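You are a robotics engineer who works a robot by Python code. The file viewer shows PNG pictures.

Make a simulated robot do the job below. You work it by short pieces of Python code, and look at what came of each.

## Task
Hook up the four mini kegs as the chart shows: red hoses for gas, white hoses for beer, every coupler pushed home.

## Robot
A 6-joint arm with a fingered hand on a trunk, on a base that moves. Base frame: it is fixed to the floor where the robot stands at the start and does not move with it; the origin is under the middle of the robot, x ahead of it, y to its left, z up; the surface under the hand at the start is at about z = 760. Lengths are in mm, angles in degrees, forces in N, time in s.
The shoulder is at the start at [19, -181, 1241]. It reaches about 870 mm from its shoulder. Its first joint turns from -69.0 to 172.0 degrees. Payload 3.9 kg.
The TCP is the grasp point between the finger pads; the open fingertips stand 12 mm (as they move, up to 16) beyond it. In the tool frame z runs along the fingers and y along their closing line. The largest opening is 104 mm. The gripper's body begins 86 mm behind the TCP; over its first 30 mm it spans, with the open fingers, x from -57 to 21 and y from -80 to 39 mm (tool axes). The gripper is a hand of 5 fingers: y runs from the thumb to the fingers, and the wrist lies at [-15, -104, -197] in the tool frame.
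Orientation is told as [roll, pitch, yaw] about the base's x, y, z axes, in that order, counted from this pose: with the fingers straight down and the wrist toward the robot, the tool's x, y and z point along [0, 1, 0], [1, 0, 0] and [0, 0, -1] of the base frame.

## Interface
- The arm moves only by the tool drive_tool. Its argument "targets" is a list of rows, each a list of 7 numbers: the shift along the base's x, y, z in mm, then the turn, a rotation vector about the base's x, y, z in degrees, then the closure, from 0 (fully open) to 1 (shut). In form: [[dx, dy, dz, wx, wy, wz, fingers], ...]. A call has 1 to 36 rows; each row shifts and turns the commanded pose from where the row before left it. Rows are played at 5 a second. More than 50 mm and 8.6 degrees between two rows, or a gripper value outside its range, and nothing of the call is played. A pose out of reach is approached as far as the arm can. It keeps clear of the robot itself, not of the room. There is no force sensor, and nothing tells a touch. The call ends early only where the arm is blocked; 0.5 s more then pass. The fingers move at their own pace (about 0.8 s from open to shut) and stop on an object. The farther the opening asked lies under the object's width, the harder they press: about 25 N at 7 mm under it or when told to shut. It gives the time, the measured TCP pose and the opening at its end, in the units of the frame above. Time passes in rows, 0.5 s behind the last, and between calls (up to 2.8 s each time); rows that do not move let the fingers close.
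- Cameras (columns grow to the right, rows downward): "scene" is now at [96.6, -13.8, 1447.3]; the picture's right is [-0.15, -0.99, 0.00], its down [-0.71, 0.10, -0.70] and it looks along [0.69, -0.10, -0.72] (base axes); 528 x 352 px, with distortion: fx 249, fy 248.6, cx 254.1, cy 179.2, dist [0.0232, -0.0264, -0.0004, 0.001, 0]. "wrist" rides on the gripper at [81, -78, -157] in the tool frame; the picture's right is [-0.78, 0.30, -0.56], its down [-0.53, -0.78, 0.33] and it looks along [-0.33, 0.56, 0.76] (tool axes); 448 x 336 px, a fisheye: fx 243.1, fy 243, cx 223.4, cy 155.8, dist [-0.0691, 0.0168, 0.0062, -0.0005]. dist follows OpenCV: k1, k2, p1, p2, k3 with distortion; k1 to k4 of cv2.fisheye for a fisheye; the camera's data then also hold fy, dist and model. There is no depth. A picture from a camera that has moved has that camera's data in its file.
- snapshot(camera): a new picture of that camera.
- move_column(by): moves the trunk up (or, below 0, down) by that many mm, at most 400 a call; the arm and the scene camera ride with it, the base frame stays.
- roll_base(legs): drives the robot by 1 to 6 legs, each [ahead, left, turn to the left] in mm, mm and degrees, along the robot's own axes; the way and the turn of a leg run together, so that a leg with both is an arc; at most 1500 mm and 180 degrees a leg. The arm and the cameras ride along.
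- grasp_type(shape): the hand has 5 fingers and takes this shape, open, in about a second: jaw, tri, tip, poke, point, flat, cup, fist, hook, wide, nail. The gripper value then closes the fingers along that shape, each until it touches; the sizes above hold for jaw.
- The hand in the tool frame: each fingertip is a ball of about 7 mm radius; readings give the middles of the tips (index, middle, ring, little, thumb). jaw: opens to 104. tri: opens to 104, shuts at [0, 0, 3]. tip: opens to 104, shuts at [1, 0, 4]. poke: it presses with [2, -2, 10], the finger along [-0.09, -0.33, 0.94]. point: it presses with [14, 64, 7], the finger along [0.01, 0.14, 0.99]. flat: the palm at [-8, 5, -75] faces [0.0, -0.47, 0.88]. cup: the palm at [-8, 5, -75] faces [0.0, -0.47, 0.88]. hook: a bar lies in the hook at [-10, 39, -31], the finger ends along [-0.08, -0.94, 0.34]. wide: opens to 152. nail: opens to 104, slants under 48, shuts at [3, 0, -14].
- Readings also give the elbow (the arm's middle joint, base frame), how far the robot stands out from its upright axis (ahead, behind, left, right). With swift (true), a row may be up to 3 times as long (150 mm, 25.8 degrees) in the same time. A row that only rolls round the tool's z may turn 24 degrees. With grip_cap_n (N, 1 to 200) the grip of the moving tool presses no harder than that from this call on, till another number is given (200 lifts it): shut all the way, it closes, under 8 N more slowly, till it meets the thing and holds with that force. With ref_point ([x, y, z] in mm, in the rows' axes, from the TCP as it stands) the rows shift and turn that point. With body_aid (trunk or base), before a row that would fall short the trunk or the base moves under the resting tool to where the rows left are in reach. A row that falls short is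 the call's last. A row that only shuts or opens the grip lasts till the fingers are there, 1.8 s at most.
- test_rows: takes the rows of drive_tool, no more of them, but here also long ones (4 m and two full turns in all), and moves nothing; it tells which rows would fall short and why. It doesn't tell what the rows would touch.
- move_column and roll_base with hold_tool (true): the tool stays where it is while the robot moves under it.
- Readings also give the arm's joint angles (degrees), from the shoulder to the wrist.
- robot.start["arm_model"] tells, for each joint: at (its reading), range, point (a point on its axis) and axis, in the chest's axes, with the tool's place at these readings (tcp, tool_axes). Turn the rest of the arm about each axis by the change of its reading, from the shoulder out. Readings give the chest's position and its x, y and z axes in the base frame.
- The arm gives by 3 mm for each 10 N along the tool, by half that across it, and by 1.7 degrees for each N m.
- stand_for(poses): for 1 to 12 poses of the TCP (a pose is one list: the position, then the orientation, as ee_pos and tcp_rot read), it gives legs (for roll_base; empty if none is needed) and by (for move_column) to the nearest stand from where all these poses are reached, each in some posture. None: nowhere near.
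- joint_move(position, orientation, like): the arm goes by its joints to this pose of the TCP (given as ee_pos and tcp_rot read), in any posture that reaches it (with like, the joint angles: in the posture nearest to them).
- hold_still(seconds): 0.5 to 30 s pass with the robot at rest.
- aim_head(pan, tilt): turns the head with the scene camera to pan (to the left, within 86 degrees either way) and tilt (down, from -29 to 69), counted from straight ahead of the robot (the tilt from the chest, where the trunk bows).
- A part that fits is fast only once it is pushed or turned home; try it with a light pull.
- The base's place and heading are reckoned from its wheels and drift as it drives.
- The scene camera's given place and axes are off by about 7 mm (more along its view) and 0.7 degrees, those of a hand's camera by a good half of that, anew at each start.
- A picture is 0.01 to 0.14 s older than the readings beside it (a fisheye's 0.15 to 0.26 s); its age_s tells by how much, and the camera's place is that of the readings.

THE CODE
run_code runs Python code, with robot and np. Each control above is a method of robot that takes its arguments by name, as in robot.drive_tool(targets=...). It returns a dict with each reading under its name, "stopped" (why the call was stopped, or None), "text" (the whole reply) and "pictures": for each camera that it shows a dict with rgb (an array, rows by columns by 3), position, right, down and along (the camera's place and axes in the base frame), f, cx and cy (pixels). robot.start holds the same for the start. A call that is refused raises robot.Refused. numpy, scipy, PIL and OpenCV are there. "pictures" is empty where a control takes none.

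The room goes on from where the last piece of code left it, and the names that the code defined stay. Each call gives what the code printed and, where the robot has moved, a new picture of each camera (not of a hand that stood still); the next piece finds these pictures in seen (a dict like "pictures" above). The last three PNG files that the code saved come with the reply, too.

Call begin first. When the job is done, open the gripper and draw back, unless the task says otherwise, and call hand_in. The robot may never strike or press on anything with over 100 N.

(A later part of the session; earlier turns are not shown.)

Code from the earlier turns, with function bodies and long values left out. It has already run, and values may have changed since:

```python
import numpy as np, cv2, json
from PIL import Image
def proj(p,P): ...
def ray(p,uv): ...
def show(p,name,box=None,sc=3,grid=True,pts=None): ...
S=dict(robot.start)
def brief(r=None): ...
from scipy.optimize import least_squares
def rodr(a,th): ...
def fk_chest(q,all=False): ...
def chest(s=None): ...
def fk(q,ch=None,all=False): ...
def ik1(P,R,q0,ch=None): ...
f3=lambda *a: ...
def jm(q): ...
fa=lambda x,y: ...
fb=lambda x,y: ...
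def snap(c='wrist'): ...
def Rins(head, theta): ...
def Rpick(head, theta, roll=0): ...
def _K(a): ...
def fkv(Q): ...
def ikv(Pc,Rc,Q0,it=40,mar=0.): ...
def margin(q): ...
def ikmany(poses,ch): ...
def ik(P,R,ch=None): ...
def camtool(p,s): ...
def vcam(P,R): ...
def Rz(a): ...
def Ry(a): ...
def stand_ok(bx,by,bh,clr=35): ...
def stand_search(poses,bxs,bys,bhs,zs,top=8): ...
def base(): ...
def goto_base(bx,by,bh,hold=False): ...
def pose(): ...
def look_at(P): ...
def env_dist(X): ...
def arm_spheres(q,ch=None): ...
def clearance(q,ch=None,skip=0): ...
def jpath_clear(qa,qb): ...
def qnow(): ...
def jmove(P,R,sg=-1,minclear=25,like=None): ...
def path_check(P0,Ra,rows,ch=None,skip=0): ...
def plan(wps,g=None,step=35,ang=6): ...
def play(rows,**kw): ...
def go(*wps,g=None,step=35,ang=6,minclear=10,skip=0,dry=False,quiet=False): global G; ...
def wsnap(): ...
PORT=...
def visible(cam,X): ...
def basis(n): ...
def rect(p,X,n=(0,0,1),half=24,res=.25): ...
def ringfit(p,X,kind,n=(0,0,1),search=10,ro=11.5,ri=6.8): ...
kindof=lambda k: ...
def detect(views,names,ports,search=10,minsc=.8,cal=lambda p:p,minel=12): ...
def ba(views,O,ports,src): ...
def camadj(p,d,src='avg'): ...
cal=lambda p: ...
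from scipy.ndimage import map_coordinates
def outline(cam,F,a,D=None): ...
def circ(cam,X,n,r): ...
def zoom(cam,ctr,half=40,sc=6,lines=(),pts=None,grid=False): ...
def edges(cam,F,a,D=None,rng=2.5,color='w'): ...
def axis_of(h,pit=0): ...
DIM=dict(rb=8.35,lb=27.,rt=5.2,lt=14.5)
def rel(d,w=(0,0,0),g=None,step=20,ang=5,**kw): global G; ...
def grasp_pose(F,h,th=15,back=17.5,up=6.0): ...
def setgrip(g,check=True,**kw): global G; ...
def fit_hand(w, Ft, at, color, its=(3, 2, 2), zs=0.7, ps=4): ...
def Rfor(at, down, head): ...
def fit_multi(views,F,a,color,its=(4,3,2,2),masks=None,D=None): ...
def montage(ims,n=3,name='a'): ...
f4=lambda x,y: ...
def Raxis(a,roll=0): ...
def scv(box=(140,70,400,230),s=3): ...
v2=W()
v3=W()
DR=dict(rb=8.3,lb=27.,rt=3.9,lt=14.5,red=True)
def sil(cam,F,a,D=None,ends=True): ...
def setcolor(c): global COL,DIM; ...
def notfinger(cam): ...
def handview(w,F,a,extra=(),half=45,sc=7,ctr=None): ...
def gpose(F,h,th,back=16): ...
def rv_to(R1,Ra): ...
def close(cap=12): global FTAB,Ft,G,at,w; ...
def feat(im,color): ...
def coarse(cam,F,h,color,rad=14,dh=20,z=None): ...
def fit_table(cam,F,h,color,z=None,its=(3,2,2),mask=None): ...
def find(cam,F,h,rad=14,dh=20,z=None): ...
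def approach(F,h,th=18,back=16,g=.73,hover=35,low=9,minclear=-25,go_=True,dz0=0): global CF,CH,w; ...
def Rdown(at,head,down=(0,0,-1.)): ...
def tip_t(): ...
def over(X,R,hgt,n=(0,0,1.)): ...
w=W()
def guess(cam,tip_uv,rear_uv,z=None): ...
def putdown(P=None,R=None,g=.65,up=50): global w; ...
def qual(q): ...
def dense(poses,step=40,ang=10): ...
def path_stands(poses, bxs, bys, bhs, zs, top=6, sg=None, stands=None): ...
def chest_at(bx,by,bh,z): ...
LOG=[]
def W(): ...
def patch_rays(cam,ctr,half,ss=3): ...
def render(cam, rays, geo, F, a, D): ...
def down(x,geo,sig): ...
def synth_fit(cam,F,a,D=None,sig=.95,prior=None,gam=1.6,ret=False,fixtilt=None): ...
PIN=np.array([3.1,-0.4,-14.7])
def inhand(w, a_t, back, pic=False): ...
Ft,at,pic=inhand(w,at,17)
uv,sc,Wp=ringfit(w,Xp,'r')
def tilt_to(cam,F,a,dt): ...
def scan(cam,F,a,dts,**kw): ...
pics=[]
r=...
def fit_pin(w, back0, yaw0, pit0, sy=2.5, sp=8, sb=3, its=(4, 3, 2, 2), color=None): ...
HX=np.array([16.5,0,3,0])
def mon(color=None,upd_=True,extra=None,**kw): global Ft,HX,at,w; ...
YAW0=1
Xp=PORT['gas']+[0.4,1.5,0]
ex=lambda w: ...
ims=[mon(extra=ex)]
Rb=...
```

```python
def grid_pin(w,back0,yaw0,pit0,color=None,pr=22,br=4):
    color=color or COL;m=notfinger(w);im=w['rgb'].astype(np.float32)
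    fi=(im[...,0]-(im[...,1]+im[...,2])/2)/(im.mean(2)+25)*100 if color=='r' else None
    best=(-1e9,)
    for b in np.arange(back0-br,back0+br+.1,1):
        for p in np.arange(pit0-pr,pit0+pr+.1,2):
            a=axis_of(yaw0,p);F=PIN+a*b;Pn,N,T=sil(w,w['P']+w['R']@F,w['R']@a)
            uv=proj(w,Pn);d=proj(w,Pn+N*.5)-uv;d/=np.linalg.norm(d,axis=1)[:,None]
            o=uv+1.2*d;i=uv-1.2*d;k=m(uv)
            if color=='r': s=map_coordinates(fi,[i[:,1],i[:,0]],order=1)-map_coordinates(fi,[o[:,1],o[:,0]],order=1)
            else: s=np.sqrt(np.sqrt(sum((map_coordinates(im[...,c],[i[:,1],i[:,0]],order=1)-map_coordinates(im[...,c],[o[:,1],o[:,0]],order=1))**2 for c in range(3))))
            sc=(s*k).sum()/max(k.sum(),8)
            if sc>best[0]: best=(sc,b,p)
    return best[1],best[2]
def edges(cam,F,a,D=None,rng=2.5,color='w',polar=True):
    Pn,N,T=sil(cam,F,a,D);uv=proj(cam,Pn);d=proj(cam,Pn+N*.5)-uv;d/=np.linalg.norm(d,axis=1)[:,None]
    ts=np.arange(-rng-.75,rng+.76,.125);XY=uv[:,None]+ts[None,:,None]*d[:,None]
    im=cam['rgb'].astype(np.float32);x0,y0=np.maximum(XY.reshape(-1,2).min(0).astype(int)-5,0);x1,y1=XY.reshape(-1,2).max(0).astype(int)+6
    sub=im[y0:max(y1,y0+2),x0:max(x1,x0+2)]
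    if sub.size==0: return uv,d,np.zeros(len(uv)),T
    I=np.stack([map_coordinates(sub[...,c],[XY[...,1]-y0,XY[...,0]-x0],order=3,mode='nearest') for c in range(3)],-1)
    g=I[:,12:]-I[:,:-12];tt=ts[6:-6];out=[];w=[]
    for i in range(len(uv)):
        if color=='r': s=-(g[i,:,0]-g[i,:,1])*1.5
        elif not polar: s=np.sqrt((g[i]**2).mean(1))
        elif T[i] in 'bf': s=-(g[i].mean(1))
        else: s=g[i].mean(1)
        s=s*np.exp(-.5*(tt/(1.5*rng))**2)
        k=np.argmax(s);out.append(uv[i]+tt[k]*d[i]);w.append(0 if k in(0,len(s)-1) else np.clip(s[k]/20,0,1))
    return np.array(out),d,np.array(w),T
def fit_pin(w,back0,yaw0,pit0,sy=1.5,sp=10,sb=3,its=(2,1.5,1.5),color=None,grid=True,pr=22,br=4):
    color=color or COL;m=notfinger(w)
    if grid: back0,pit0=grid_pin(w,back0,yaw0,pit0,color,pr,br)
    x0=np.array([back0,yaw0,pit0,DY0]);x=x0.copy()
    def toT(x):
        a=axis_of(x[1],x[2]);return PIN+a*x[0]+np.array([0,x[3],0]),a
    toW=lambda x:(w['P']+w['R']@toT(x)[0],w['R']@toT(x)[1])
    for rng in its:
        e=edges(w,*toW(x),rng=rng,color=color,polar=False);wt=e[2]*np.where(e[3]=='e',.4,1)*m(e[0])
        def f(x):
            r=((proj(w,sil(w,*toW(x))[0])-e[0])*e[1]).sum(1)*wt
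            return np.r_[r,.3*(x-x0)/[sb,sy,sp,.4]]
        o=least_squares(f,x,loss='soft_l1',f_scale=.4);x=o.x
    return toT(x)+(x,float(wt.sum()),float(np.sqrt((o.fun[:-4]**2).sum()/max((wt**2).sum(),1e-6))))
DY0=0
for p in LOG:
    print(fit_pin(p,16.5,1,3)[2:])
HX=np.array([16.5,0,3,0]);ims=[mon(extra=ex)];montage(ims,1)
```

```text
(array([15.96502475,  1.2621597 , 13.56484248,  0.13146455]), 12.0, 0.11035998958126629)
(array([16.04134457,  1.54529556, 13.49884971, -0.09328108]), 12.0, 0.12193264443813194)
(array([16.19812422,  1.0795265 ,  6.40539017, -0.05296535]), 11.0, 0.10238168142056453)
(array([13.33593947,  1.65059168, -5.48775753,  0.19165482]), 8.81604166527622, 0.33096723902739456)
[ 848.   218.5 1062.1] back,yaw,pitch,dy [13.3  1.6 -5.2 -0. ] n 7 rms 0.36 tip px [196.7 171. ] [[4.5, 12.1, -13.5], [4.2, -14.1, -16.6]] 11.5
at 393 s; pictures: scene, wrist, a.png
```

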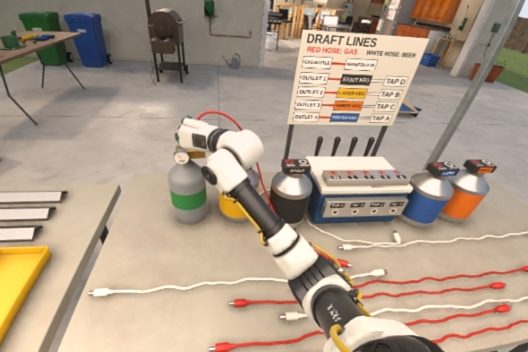

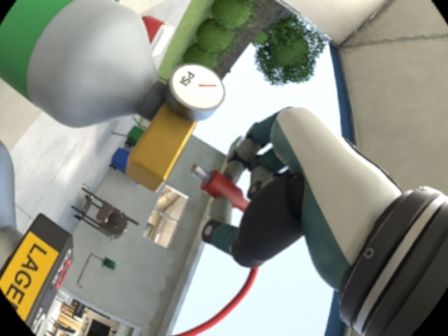

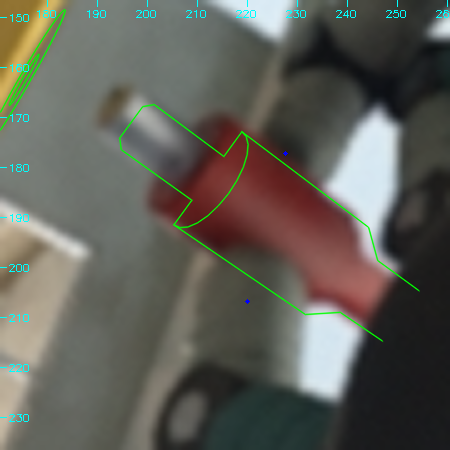

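```python
def edges(cam,F,a,D=None,rng=2.5,color='w',polar=True):
    Pn,N,T=sil(cam,F,a,D);uv=proj(cam,Pn);d=proj(cam,Pn+N*.5)-uv;d/=np.linalg.norm(d,axis=1)[:,None]
    ts=np.arange(-rng-.75,rng+.76,.125);XY=uv[:,None]+ts[None,:,None]*d[:,None]
    im=cam['rgb'].astype(np.float32);x0,y0=np.maximum(XY.reshape(-1,2).min(0).astype(int)-5,0);x1,y1=XY.reshape(-1,2).max(0).astype(int)+6
    sub=im[y0:max(y1,y0+2),x0:max(x1,x0+2)]
    if sub.size==0: return uv,d,np.zeros(len(uv)),T
    I=np.stack([map_coordinates(sub[...,c],[XY[...,1]-y0,XY[...,0]-x0],order=3,mode='nearest') for c in range(3)],-1)
    g=I[:,12:]-I[:,:-12];tt=ts[6:-6];out=[];w=[]
    for i in range(len(uv)):
        if color=='r':
            dg=g[i,:,1]   # green falls steeply on both the lit and the dark red
            s=np.maximum(dg,0)+.35*np.maximum(-(g[i,:,0]-g[i,:,1]),0)
        elif not polar: s=np.sqrt((g[i]**2).mean(1))
        elif T[i] in 'bf': s=-(g[i].mean(1))
        else: s=g[i].mean(1)
        s=s*np.exp(-.5*(tt/(1.5*rng))**2)
        k=np.argmax(s);out.append(uv[i]+tt[k]*d[i]);w.append(0 if k in(0,len(s)-1) else np.clip(s[k]/20,0,1))
    return np.array(out),d,np.array(w),T
ims=[]
for p in LOG[1:]:
    r=fit_pin(p,16.5,1,3,br=1,sb=1);print(r[2].round(1),r[3:]);ims.append(handview(p,p['P']+p['R']@r[0],p['R']@r[1],sc=5))
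montage(ims,2)
```

```text
[16.2  0.4 10.2 -0.3] (12.0, 0.17455476707528295)
[16.3  0.9  2.5 -0.3] (11.0, 0.06610728122085296)
[ 17.7   1.4 -13.3  -0.3] (10.0, 0.08288842872354002)
[ 17.2   1.3 -10.8  -0.2] (10.0, 0.13981202986837452)
at 393 s; pictures: a.png
```

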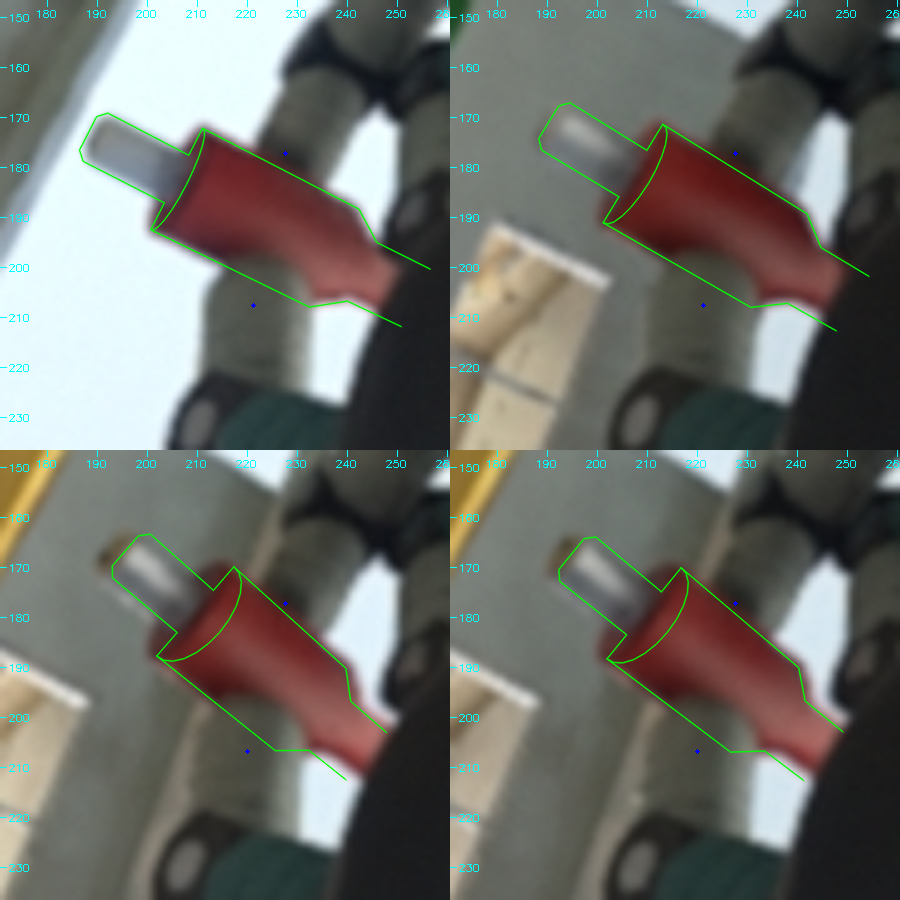

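```python
def axis_from_tip(w,uv,L):
    d=w['R'].T@ray(w,uv)[0];c=w['R'].T@(w['position']-w['P'])-PIN
    b=c@d;disc=b*b-(c@c-L*L);t=-b-np.sqrt(max(disc,0));a=(c+d*t)/L
    return a,np.degrees(np.arctan2(a[1],a[0])).round(1),np.degrees(np.arcsin(a[2])).round(1),round(disc,1)
for p,uv in zip(LOG[1:],[(189.3,173.3),(190.3,170.8),(193.5,167.7)]):
    print([axis_from_tip(p,uv,L)[1:] for L in (30.5,31,31.5)])
montage([zoom(p,(200,174),18,12,(),None,True) for p in LOG[1:4]],3)
```

```text
[(np.float64(-2.5), np.float64(4.4), np.float64(46.2)), (np.float64(-4.1), np.float64(1.2), np.float64(77.0)), (np.float64(-5.3), np.float64(-1.3), np.float64(108.2))]
[(np.float64(1.7), np.float64(4.8), np.float64(31.4)), (np.float64(-0.2), np.float64(1.1), np.float64(62.1)), (np.float64(-1.7), np.float64(-1.7), np.float64(93.4))]
[(np.float64(4.2), np.float64(-2.6), np.float64(70.9)), (np.float64(2.7), np.float64(-5.2), np.float64(101.7)), (np.float64(1.4), np.float64(-7.3), np.float64(132.9))]
at 393 s; pictures: a.png
```

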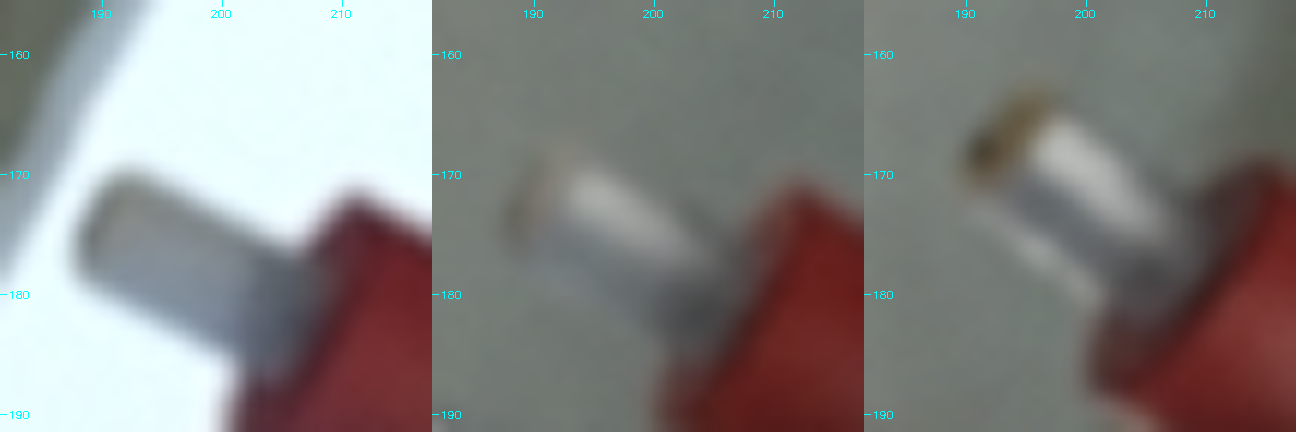

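```python
LT=31.
def setax(yaw,pit):
    global Ft,at
    at=axis_of(yaw,pit);Ft=PIN+at*(LT-14.5)
def tipview(w,extra=(),half=22,sc=10,ctr=(200,175),model=True):
    return zoom(w,ctr,half,sc,(list(outline(w,w['P']+w['R']@Ft,w['R']@at))+[circ(w,w['P']+w['R']@tip_t(),w['R']@at,DIM['rt']-.8)] if model else [])+list(extra),None,True)
setax(3,-4)
Rb=Rdown(at,10);print(clearance(ik(over(Xp,Rb,-14),Rb)[0],skip=3))
rel(over(Xp,Rb,9)-w['P'],rv_to(Rb,w['R']),step=5,ang=3);w=W()
montage([tipview(w,ex(w),26,9),tipview(w,(),26,9,model=False)],2)
```

```text
(-2, 'gas', 6)
at 394 s; pictures: scene, wrist, a.png
```

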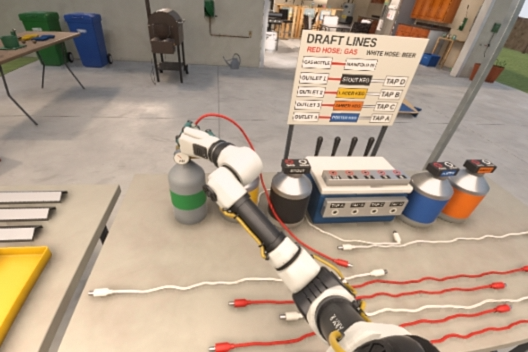

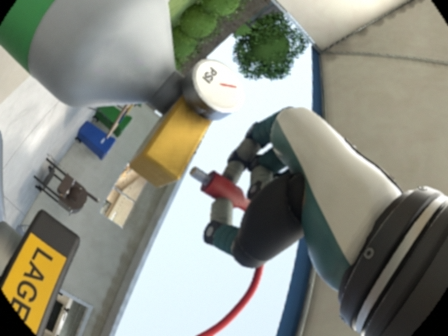

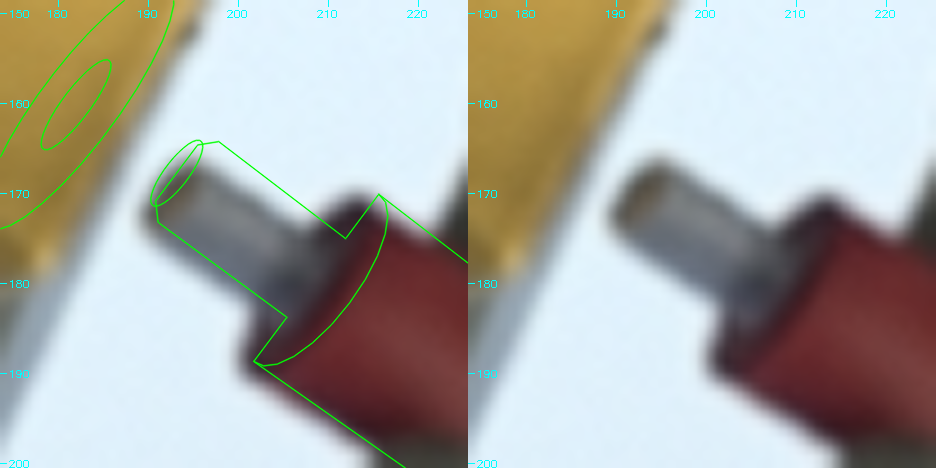

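```python
r=axis_from_tip(w,(192.6,169.8),30.8);print(r);LT=30.8;setax(r[1],r[2])
def track(w,ref,box=(203,172,232,200)):
    # shift of the coupler body in the picture against a reference frame (px)
    x0,y0,x1,y1=box;f=lambda p:feat(p['rgb'],COL)
    A=cv2.resize(f(ref)[y0:y1,x0:x1],None,fx=4,fy=4,interpolation=cv2.INTER_CUBIC);B=cv2.resize(f(w)[y0-10:y1+10,x0-10:x1+10],None,fx=4,fy=4,interpolation=cv2.INTER_CUBIC)
    c=cv2.matchTemplate(B,A,cv2.TM_CCOEFF_NORMED);j,i=np.unravel_index(np.argmax(c),c.shape)
    return np.array([i,j])/4-10,round(float(c.max()),2)
rel(over(Xp,w['R'],3)-w['P'],step=3);w=W();ref=w;ims=[]
def rep():
    T=w['P']+w['R']@tip_t();print('tip-port',(T-Xp).round(1),'shift',track(w,ref,(198,168,224,196)),[S['fingertips'][j] for j in (0,4)]);ims.append(tipview(w,ex(w),30,7,ctr=(205,178),model=False))
rep()
for i in range(4):
    rel([0,0,-2]);w=W();rep()
montage(ims,3)
```

```text
(array([ 0.99696611, -0.00371032, -0.07774841]), np.float64(-0.2), np.float64(-4.5), np.float64(110.2))
tip-port [1.1 0.6 3.8] shift (array([0., 0.]), 1.0) [[5.1, 12.3, -13.7], [3.5, -14.8, -15.3]]
tip-port [-0.8 -0.4  1.6] shift (array([-0.5, -0.5]), 0.99) [[5.1, 12.3, -13.7], [4.1, -14.1, -15.4]]
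tip-port [ 0.5 -0.2  0.7] shift (array([-0.5, -0.5]), 0.98) [[5.1, 12.3, -13.7], [4.1, -14.1, -15.4]]
tip-port [ 0.2  0.5 -1.4] shift (array([0.  , 0.25]), 0.98) [[5.1, 12.3, -13.7], [2.8, -14.0, -15.5]]
tip-port [-1.3  0.  -1.7] shift (array([0.5 , 0.75]), 0.98) [[5.1, 12.3, -13.7], [2.8, -14.0, -15.5]]
at 402 s; pictures: scene, wrist, a.png
```

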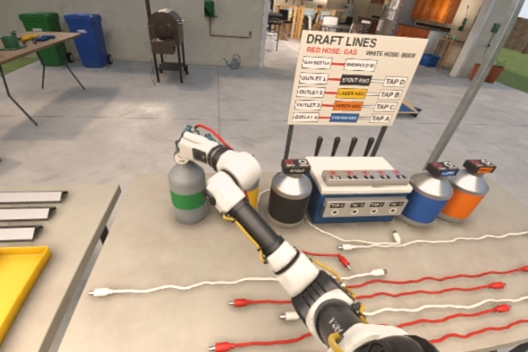

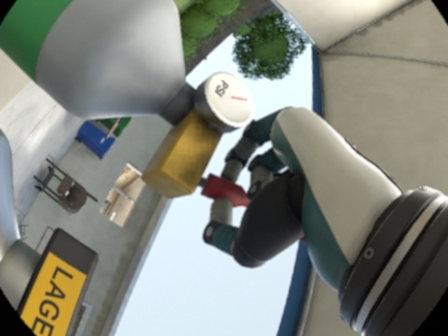

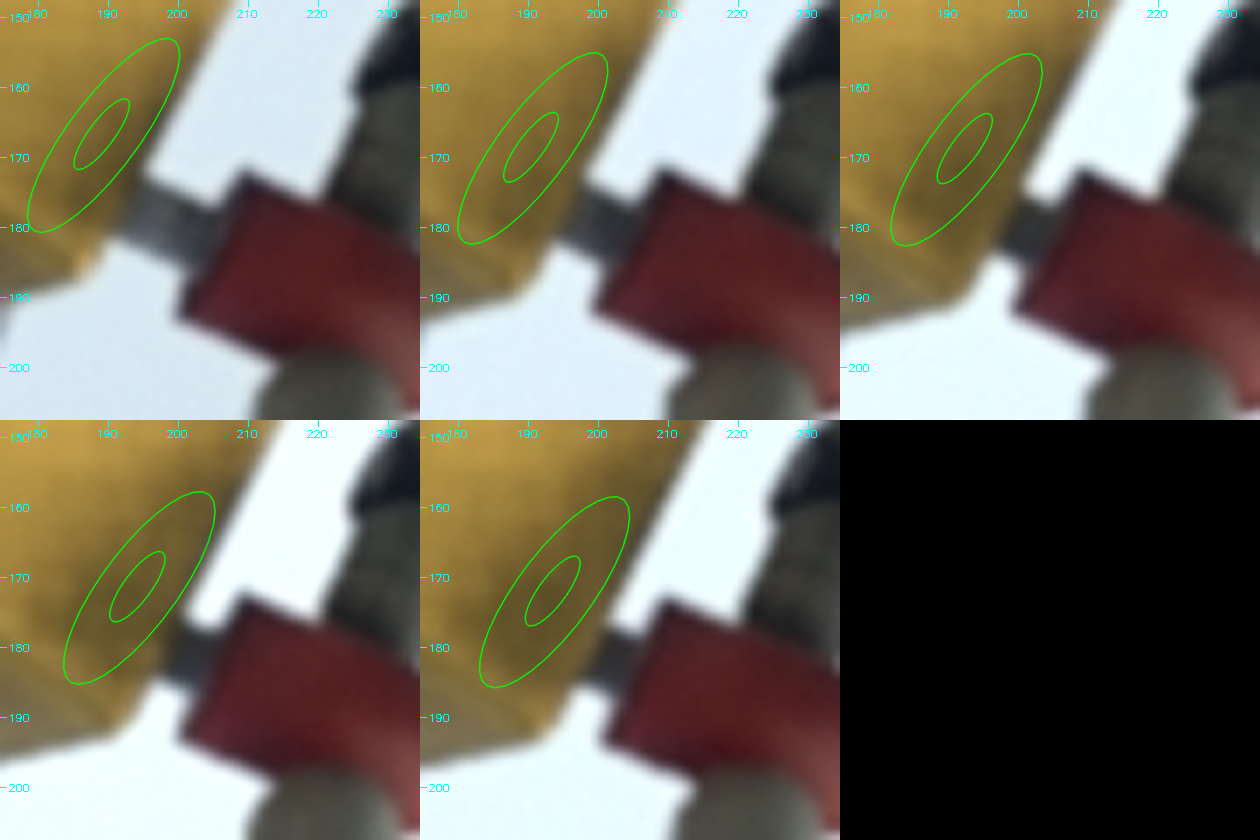

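```python
rel([0,0,17],step=5);w=W()
montage([tipview(w,ex(w),26,9,model=False),show(snap('scene'),None,(150,90,267,207),4,False)],2)
print(fit_pin(w,16.3,1,5,br=1,sb=1)[2:])
```

```text
(array([16.51745934,  1.40007189,  3.1927329 , -0.28958433]), 11.0, 0.14610972103445785)
at 404 s; pictures: scene, wrist, a.png
```

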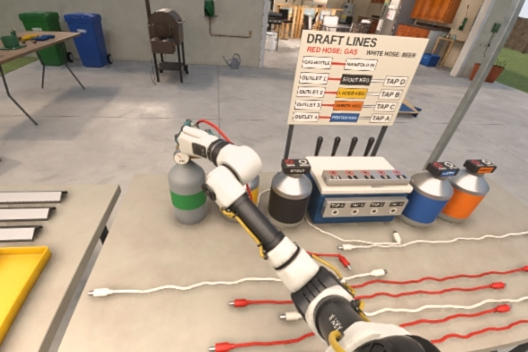

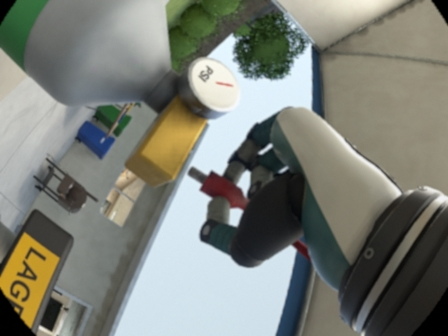

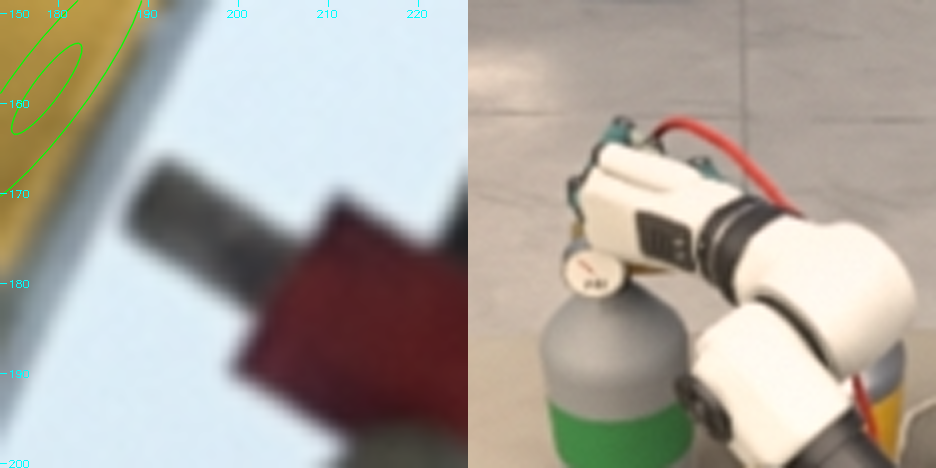

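```python
def set_tip(w,uv,tau):
    global Ft,at,LT
    d=w['R'].T@ray(w,uv)[0];c=w['R'].T@(w['position']-w['P'])-PIN
    p=c-d*(c@d);T=p-d*np.linalg.norm(p)*np.tan(np.radians(tau));LT=np.linalg.norm(T);at=T/LT;Ft=PIN+at*(LT-14.5)
    print('L',round(LT,1),'yaw',np.degrees(np.arctan2(at[1],at[0])).round(1),'pitch',np.degrees(np.arcsin(at[2])).round(1))
set_tip(w,(190,169.7),2)
ims=[tipview(w,ex(w),26,9)]
Rb=Rdown(at,10)
rel(over(Xp,Rb,14)-w['P'],rv_to(Rb,w['R']),step=5,ang=3);w=W()
ims+=[tipview(w,ex(w),26,9),tipview(w,(),26,9,model=False)];print(S['fingertips'],S['finger_gap'])
montage(ims,3)
```

```text
L 30.6 yaw 6.7 pitch 11.6
[[3.2, 11.8, -14.0], [-8.1, -1.9, -58.0], [-25.4, -4.0, -66.0], [-36.9, -4.9, -69.9], [3.9, -13.7, -15.0]] 11.1
at 406 s; pictures: scene, wrist, a.png
```

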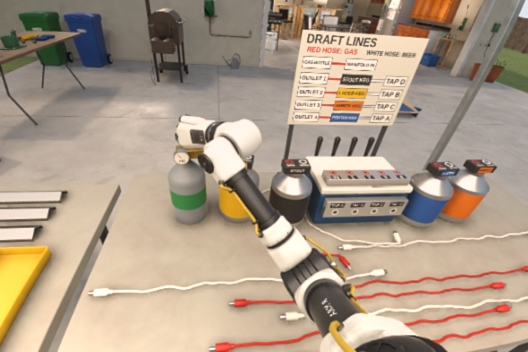

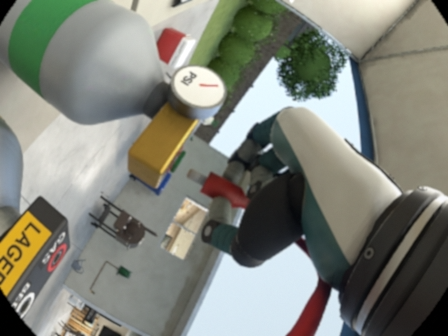

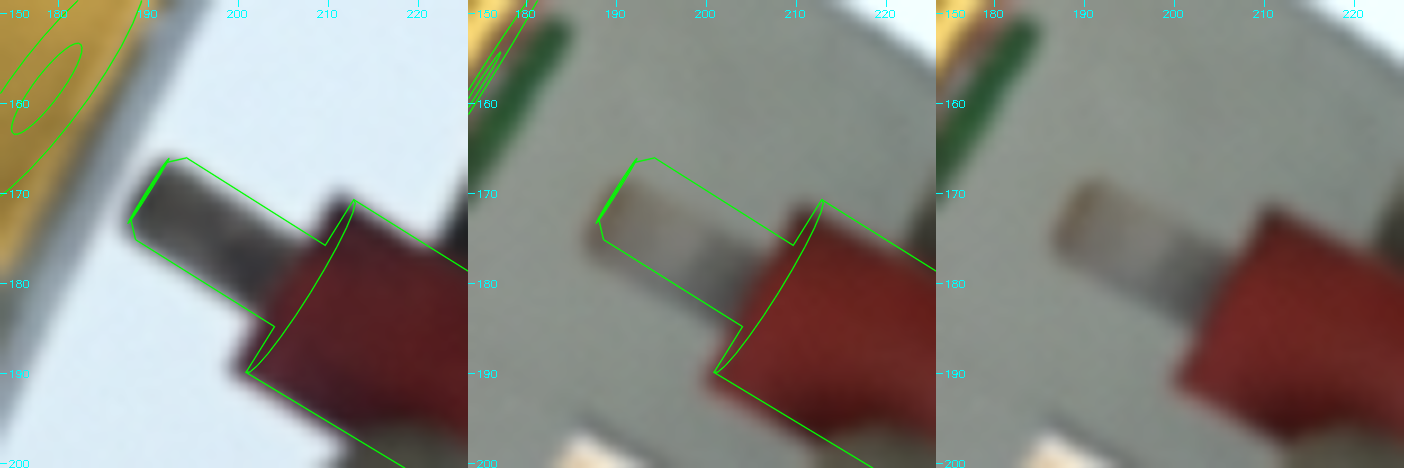

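```python
def pin_frame(w):
    c=w['R'].T@(w['position']-w['P']);l=PIN-c;l/=np.linalg.norm(l);e1=np.array([1.,0,0])-l*l[0];e1/=np.linalg.norm(e1);e2=np.cross(l,e1)
    return l,e1,e2
def ax_lt(w,lat,tau):
    l,e1,e2=pin_frame(w);la,ta=np.radians([lat,tau]);return (e1*np.cos(la)+e2*np.sin(la))*np.cos(ta)-l*np.sin(ta)
def lt_ax(w,a):
    l,e1,e2=pin_frame(w);return np.degrees(np.arctan2(a@e2,a@e1)),np.degrees(np.arcsin(-a@l))
def fit_lat(w,back0,lat0,tau,lr=12,br=2,sb=1.):
    m=notfinger(w);im=w['rgb'].astype(np.float32);color=COL
    fi=(im[...,0]-(im[...,1]+im[...,2])/2)/(im.mean(2)+25)*100;l,e1,e2=pin_frame(w);best=(-1e9,)
    toT=lambda x:(PIN+ax_lt(w,x[1],tau)*x[0]+e2*x[2],ax_lt(w,x[1],tau))
    toW=lambda x:(w['P']+w['R']@toT(x)[0],w['R']@toT(x)[1])
    for b in np.arange(back0-br,back0+br+.1,1):
        for p in np.arange(lat0-lr,lat0+lr+.1,1.5):
            Pn,N,T=sil(w,*toW([b,p,0]));uv=proj(w,Pn);d=proj(w,Pn+N*.5)-uv;d/=np.linalg.norm(d,axis=1)[:,None]
            o=uv+1.2*d;i=uv-1.2*d;k=m(uv);mc=lambda f,z:map_coordinates(f,[z[:,1],z[:,0]],order=1)
            s=mc(fi,i)-mc(fi,o) if color=='r' else np.sqrt(np.sqrt(sum((mc(im[...,c],i)-mc(im[...,c],o))**2 for c in range(3))))
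            sc=(s*k).sum()/max(k.sum(),8)
            if sc>best[0]: best=(sc,b,p)
    x=np.array([best[1],best[2],0.]);x0=np.array([best[1],best[2],0.])
    for rng in (1.5,1.5):
        e=edges(w,*toW(x),rng=rng,color=color,polar=False);wt=e[2]*np.where(e[3]=='e',.4,1)*m(e[0])
        f=lambda x:np.r_[((proj(w,sil(w,*toW(x))[0])-e[0])*e[1]).sum(1)*wt,.3*(x-x0)/[sb,10,.5]]
        o=least_squares(f,x,loss='soft_l1',f_scale=.4);x=o.x
    return toT(x)+(x,float(wt.sum()),float(np.sqrt((o.fun[:-3]**2).sum()/max((wt**2).sum(),1e-6))))
def look(tau=None,upd_=True,X=None,n=(0,0,1.),**kw):
    global w,Ft,at,BK,LAT,TAU
    w=W()
    if tau is not None: TAU=tau
    r=fit_lat(w,BK,LAT,TAU,**kw)
    if upd_: Ft,at=r[:2];BK,LAT=r[2][:2]
    T=w['P']+w['R']@(r[0]+r[1]*DIM['lt']);s=''
    if X is not None:
        d=X-w['position'];d-=np.array(n)*(d@np.array(n));d/=np.linalg.norm(d);e=T-X
        s='tip-port: along view %.1f, left %.1f, height %.1f; lean %.1f'%(e@d,e@np.cross(n,d),e@np.array(n),np.degrees(np.arccos(-(w['R']@r[1])@np.array(n))))
    print('back,lat,off',r[2].round(1),'n',round(r[3]),'rms',round(r[4],2),'gap',S['finger_gap'],s)
    return tipview(w,[circ(w,X,n,11.5),circ(w,X,n,4.2)] if X is not None else (),28,7,(203,176))
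DR['lt']=13.8
LAT,TAU=lt_ax(w,at);print(LAT,TAU);BK=17.
ims=[look(X=Xp)]
for hgt in (6,3):
    rel(over(Xp,w['R'],hgt)-w['P'],step=3);ims.append(look(X=Xp))
montage(ims,3)
```

```text
0.27899070011625426 11.772243029280057
back,lat,off [16.2 -4.1 -0.3] n 12 rms 0.06 gap 11.5 tip-port: along view -0.2, left -2.7, height 14.6; lean 4.2
back,lat,off [15.9 -7.8 -0.2] n 11 rms 0.14 gap 11.5 tip-port: along view 1.0, left -2.6, height 6.6; lean 7.9
back,lat,off [15.8 -8.9 -0. ] n 11 rms 0.16 gap 11.5 tip-port: along view 0.1, left -0.0, height 3.4; lean 9.0
at 410 s; pictures: scene, wrist, a.png
```

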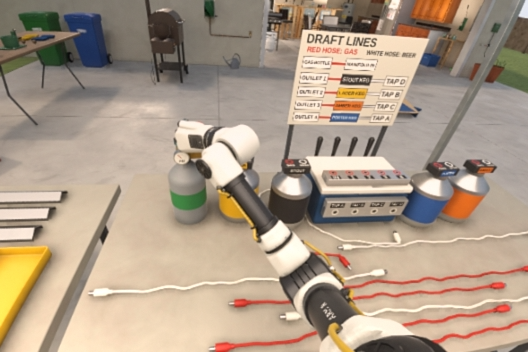

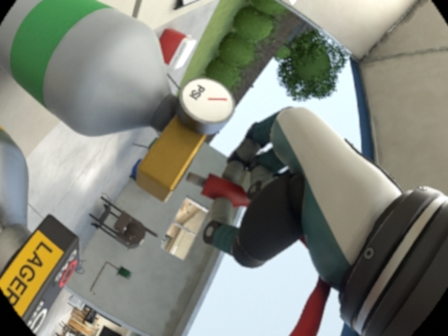

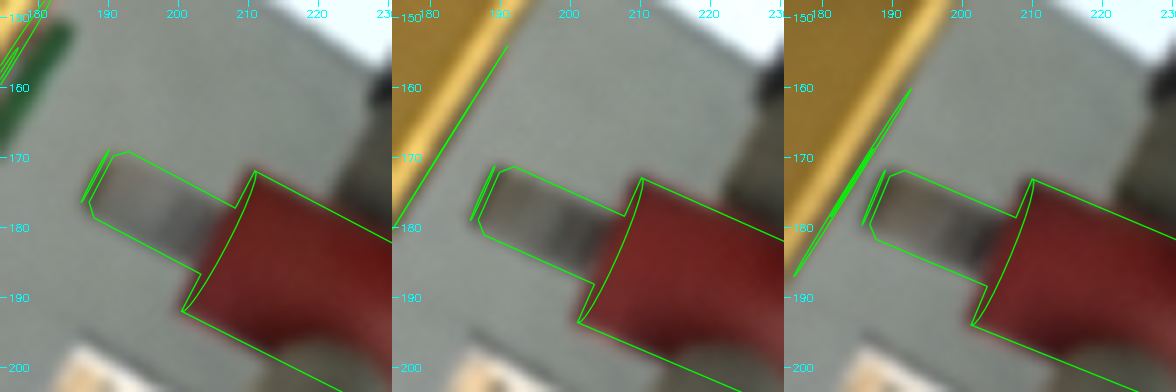

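```python
rel([0,0,25],step=6)
YAW0=5;HX=np.array([16,5,28,0]);ims=[]
for i in range(3):
    ims.append(mon(extra=ex,sy=1,br=1,sb=1,pr=14))
    Rb=Rdown(at,10);rel(over(Xp,Rb,25)-w['P'],rv_to(Rb,w['R']),step=6,ang=4)
ims.append(mon(extra=ex,sy=1,br=1,sb=1,pr=14))
montage(ims,2);show(snap('scene'),'b',(130,70,330,220),5)
```

```text
[ 843.9  222.9 1076.4] back,yaw,pitch,dy [15.8  4.8 28.7 -0.1] n 11 rms 0.2 tip px [187.9 176.5] [[4.4, 12.0, -13.9], [3.0, -13.5, -15.1]] 11.5
[ 847.8  219.  1069.8] back,yaw,pitch,dy [16.4  4.8 30.2 -0.1] n 11 rms 0.15 tip px [187.3 176.8] [[4.4, 12.0, -13.9], [3.6, -14.2, -15.0]] 11.5
[ 847.7  219.  1069.7] back,yaw,pitch,dy [16.6  5.1 35.4  0.5] n 12 rms 0.28 tip px [187.7 177.7] [[4.4, 12.0, -13.9], [3.6, -14.2, -15.0]] 11.5
[ 847.2  217.  1068.9] back,yaw,pitch,dy [16.3  4.6 15.   0.2] n 12 rms 0.33 tip px [188.6 171.4] [[2.8, 11.3, -13.5], [3.6, -14.2, -15.0]] 11.4
at 420 s; pictures: scene, wrist, a.png, b.png
```

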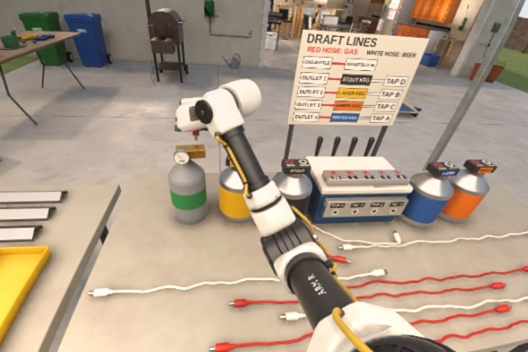

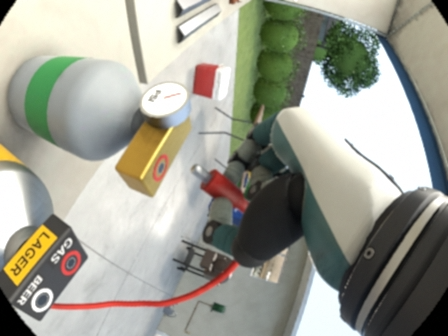

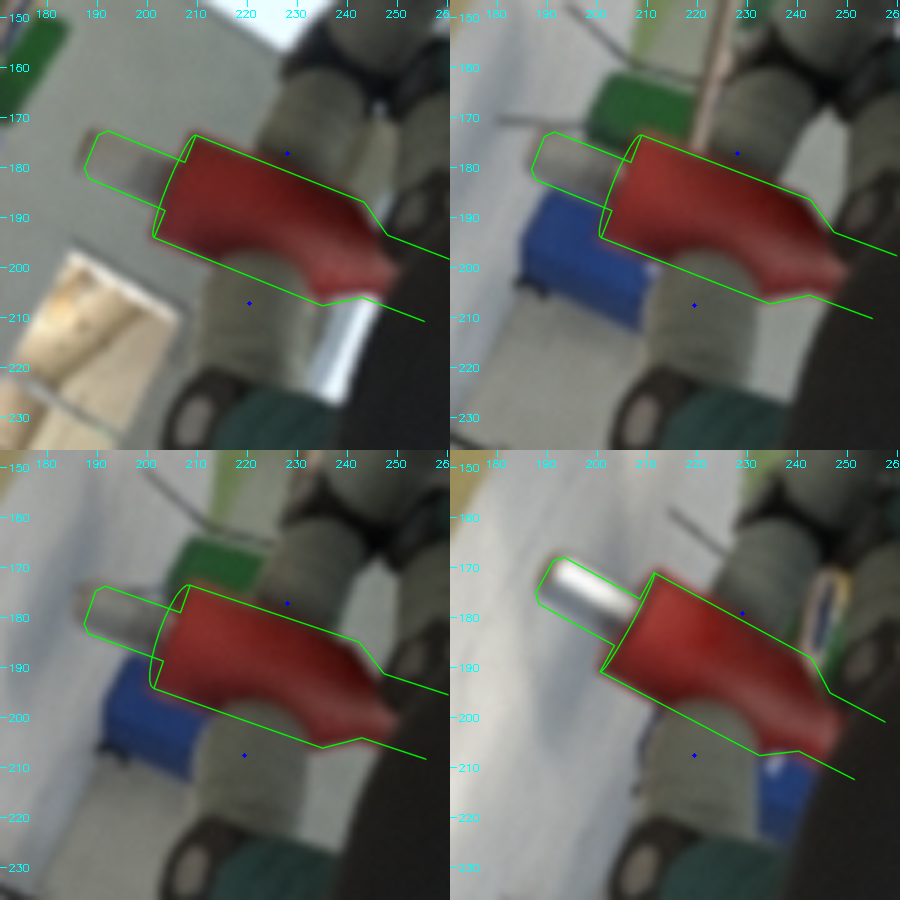

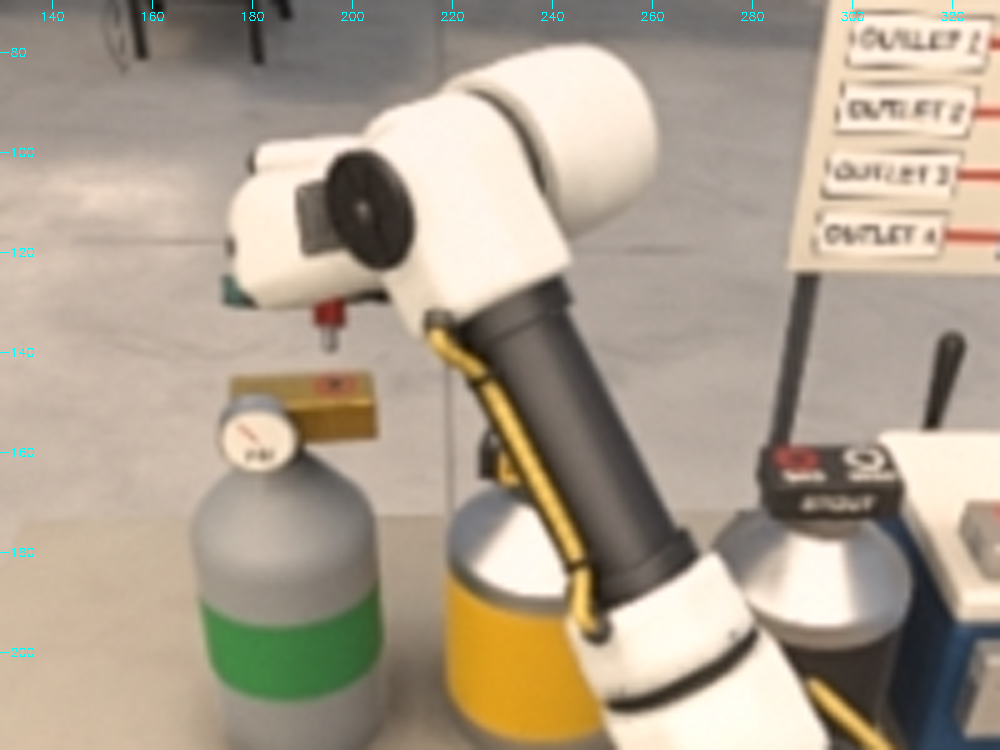

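```python
def scal(s,X,kind,n=(0,0,1),search=22):
    # turn the scene camera so that the port projects onto its ring
    s=dict(s);uv,sc,Wp=ringfit(s,X,kind,n,search)
    d0=ray(s,uv)[0];d1=X-s['position'];d1/=np.linalg.norm(d1);v=np.cross(d0,d1);R=rodr(v,np.arcsin(np.linalg.norm(v)))
    for k in ('right','down','along'): s[k]=R@s[k]
    print('   scene ring',uv.round(2),round(sc,2),(Wp-X).round(1))
    return s
def wfix(w,X,kind,n=(0,0,1),search=6):
    # shift the hand's pose across the line of sight so that the port projects onto its ring
    uv,sc,Wp=ringfit(w,X,kind,n,search);d=ray(w,uv)[0];e=X-w['position'];e-=d*(e@d)
    print('   wrist ring',uv.round(1),round(sc,2),e.round(1))
    w=dict(w)
    if sc>.7: w['position']=w['position']+e;w['P']=w['P']+e
    return w
w=wfix(w,Xp,'r');s=scal(snap('scene'),Xp,'r')
def both(w,s,X,n=(0,0,1),model=True):
    F,a=w['P']+w['R']@Ft,w['R']@at;ims=[]
    for cam,half,sc in ((w,30,8),(s,12,20)):
        ctr=proj(cam,(X+F+a*14)/2)[0]
        L=[circ(cam,X,n,11.5),circ(cam,X,n,4.2)]+list(outline(cam,F,a))
        ims.append(zoom(cam,ctr,half,sc,L if model else (),None,True))
    return ims
montage(both(w,s,Xp)+both(w,s,Xp,model=False),2)
```

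```text
wrist ring [160.4 167.5] 0.83 [-0.5  0.3 -0.4]
   scene ring [196.6  146.69] 0.41 [0.1 8.3 0. ]
at 420 s; pictures: a.png
```

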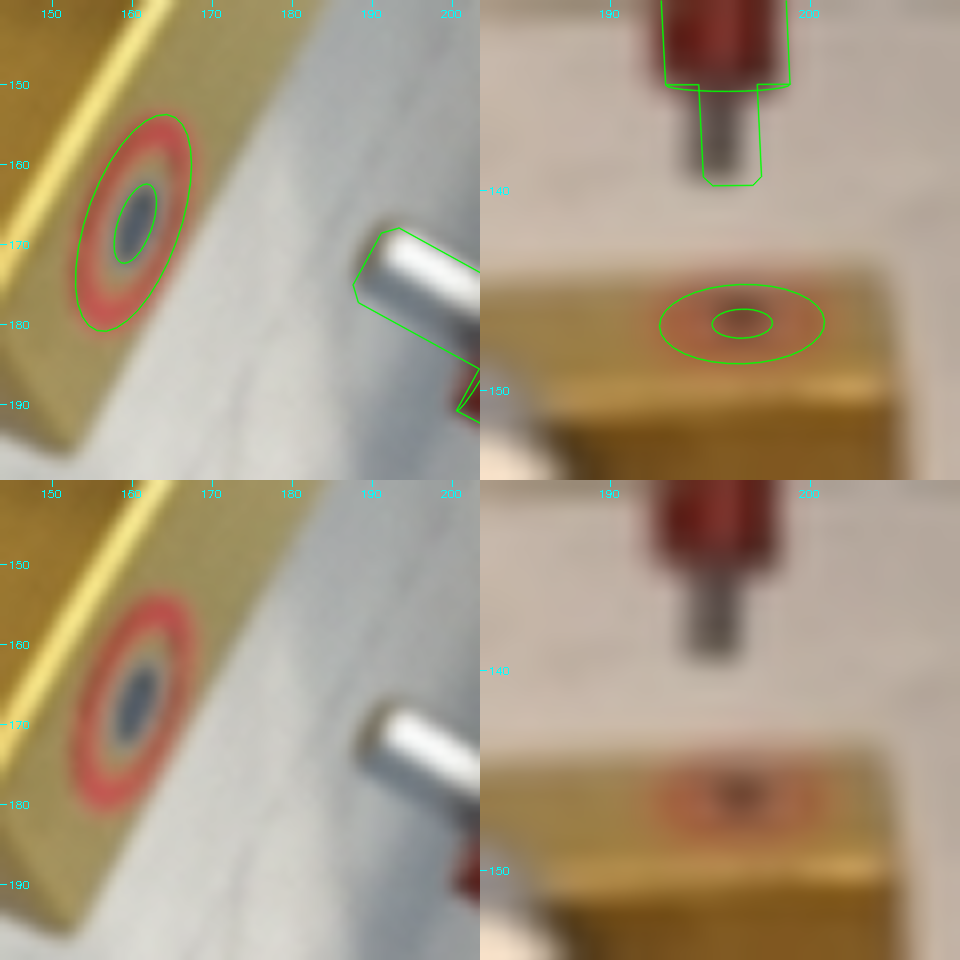

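```python
def sfix(s,X,uv):
    s=dict(s);d0=ray(s,uv)[0];d1=X-s['position'];d1/=np.linalg.norm(d1);v=np.cross(d0,d1);R=rodr(v,np.arcsin(np.linalg.norm(v)))
    for k in ('right','down','along'): s[k]=R@s[k]
    return s
def tip_from(w,s,uw,us,X):
    global Ft,at,LT
    d=ray(w,uw)[0];f=lambda t:(proj(s,w['position']+d*t[0])[0]-us)*[1,.5]
    o=least_squares(f,[180.]);T=w['position']+d*o.x[0]
    Tt=w['R'].T@(T-w['P'])-PIN;LT=np.linalg.norm(Tt);at=Tt/LT;Ft=PIN+at*(LT-14.5)
    print('tip-port',(T-X).round(1),'res',o.fun.round(2),'L',round(LT,1),'yaw',np.degrees(np.arctan2(at[1],at[0])).round(1),'pitch',np.degrees(np.arcsin(at[2])).round(1),'axis',(w['R']@at).round(2))
    return T
s=sfix(s,Xp,(196.5,146.4))
T=tip_from(w,s,(190.3,171.2),(195.2,139.2),Xp)
rel(Xp+[0,0,7]-T,step=4)
w=wfix(W(),Xp,'r');s=sfix(snap('scene'),Xp,(196.5,146.4))
montage(both(w,s,Xp)+both(w,s,Xp,model=False),2)
```

```text
tip-port [-8.   0.5 27. ] res [-0.    0.01] L 30.1 yaw 10.1 pitch 20.6 axis [-0.26  0.05 -0.96]
   wrist ring [182.5 168.1] 0.81 [-0.4  0.9  0.7]
at 423 s; pictures: scene, wrist, a.png
```

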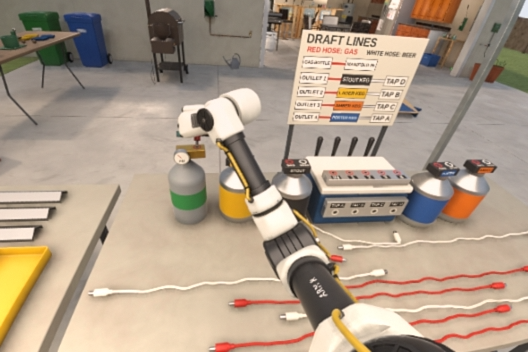

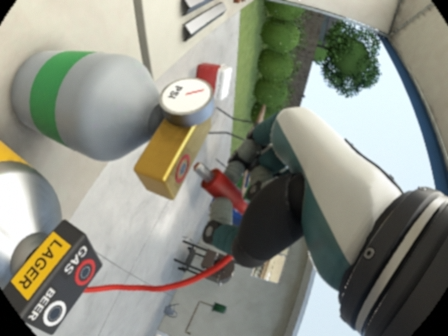

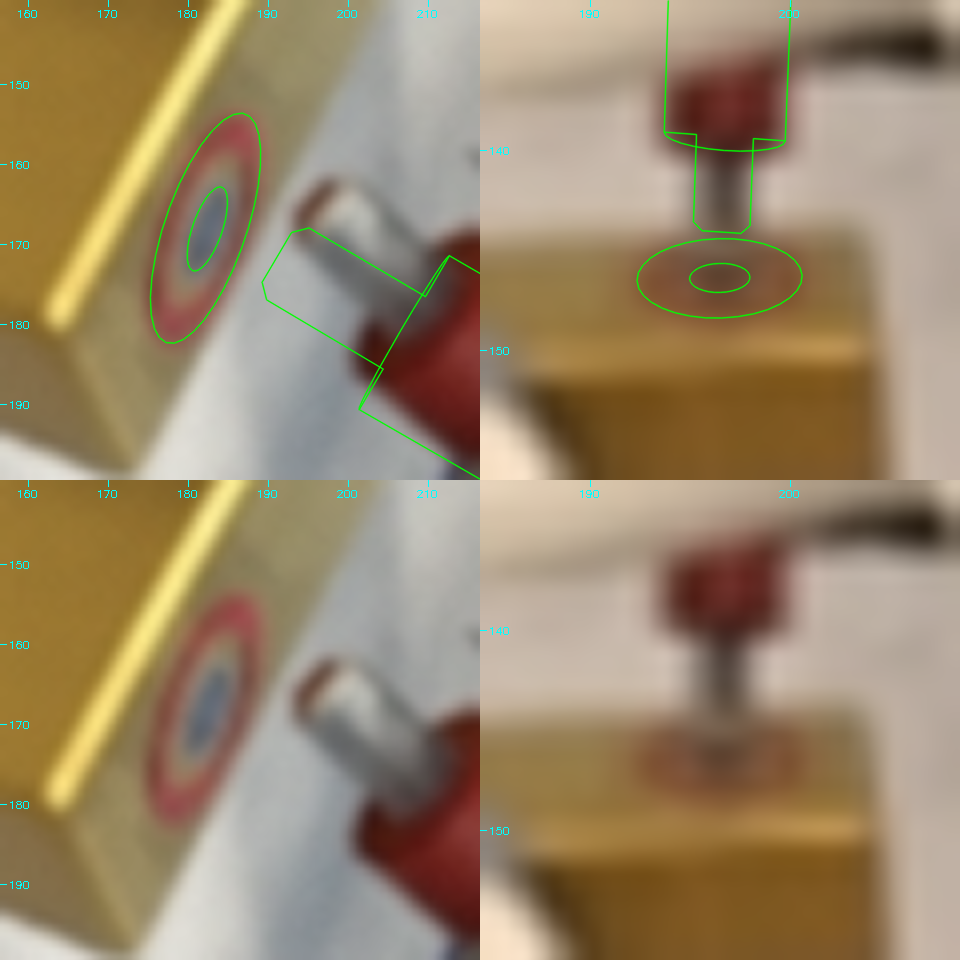

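```python
T=tip_from(w,s,(196.3,165.3),(196.55,144.7),Xp)
print(axis_from_tip(w,(196.3,165.3),30.2))
robot.hold_still(seconds=8)
rel([0,0,15],step=5)
w=wfix(W(),Xp,'r');s=sfix(snap('scene'),Xp,(196.5,146.4))
montage(both(w,s,Xp)+both(w,s,Xp,model=False),2);print(S['fingertips'],S['finger_gap'])
```

```text
tip-port [-12.6  -3.2  13.3] res [ 0.02 -0.1 ] L 30.2 yaw 8.0 pitch -5.7 axis [-0.66 -0.03 -0.75]
(array([ 0.98545939,  0.13529532, -0.10278604]), np.float64(7.8), np.float64(-5.9), np.float64(78.6))
   wrist ring [165.2 162.2] 0.85 [0.1 0.3 0.5]
[[2.8, 11.3, -13.5], [-8.1, -1.9, -58.0], [-25.4, -4.0, -66.0], [-36.9, -4.9, -69.9], [1.6, -14.0, -15.3]] 10.9
at 432 s; pictures: scene, wrist, a.png
```

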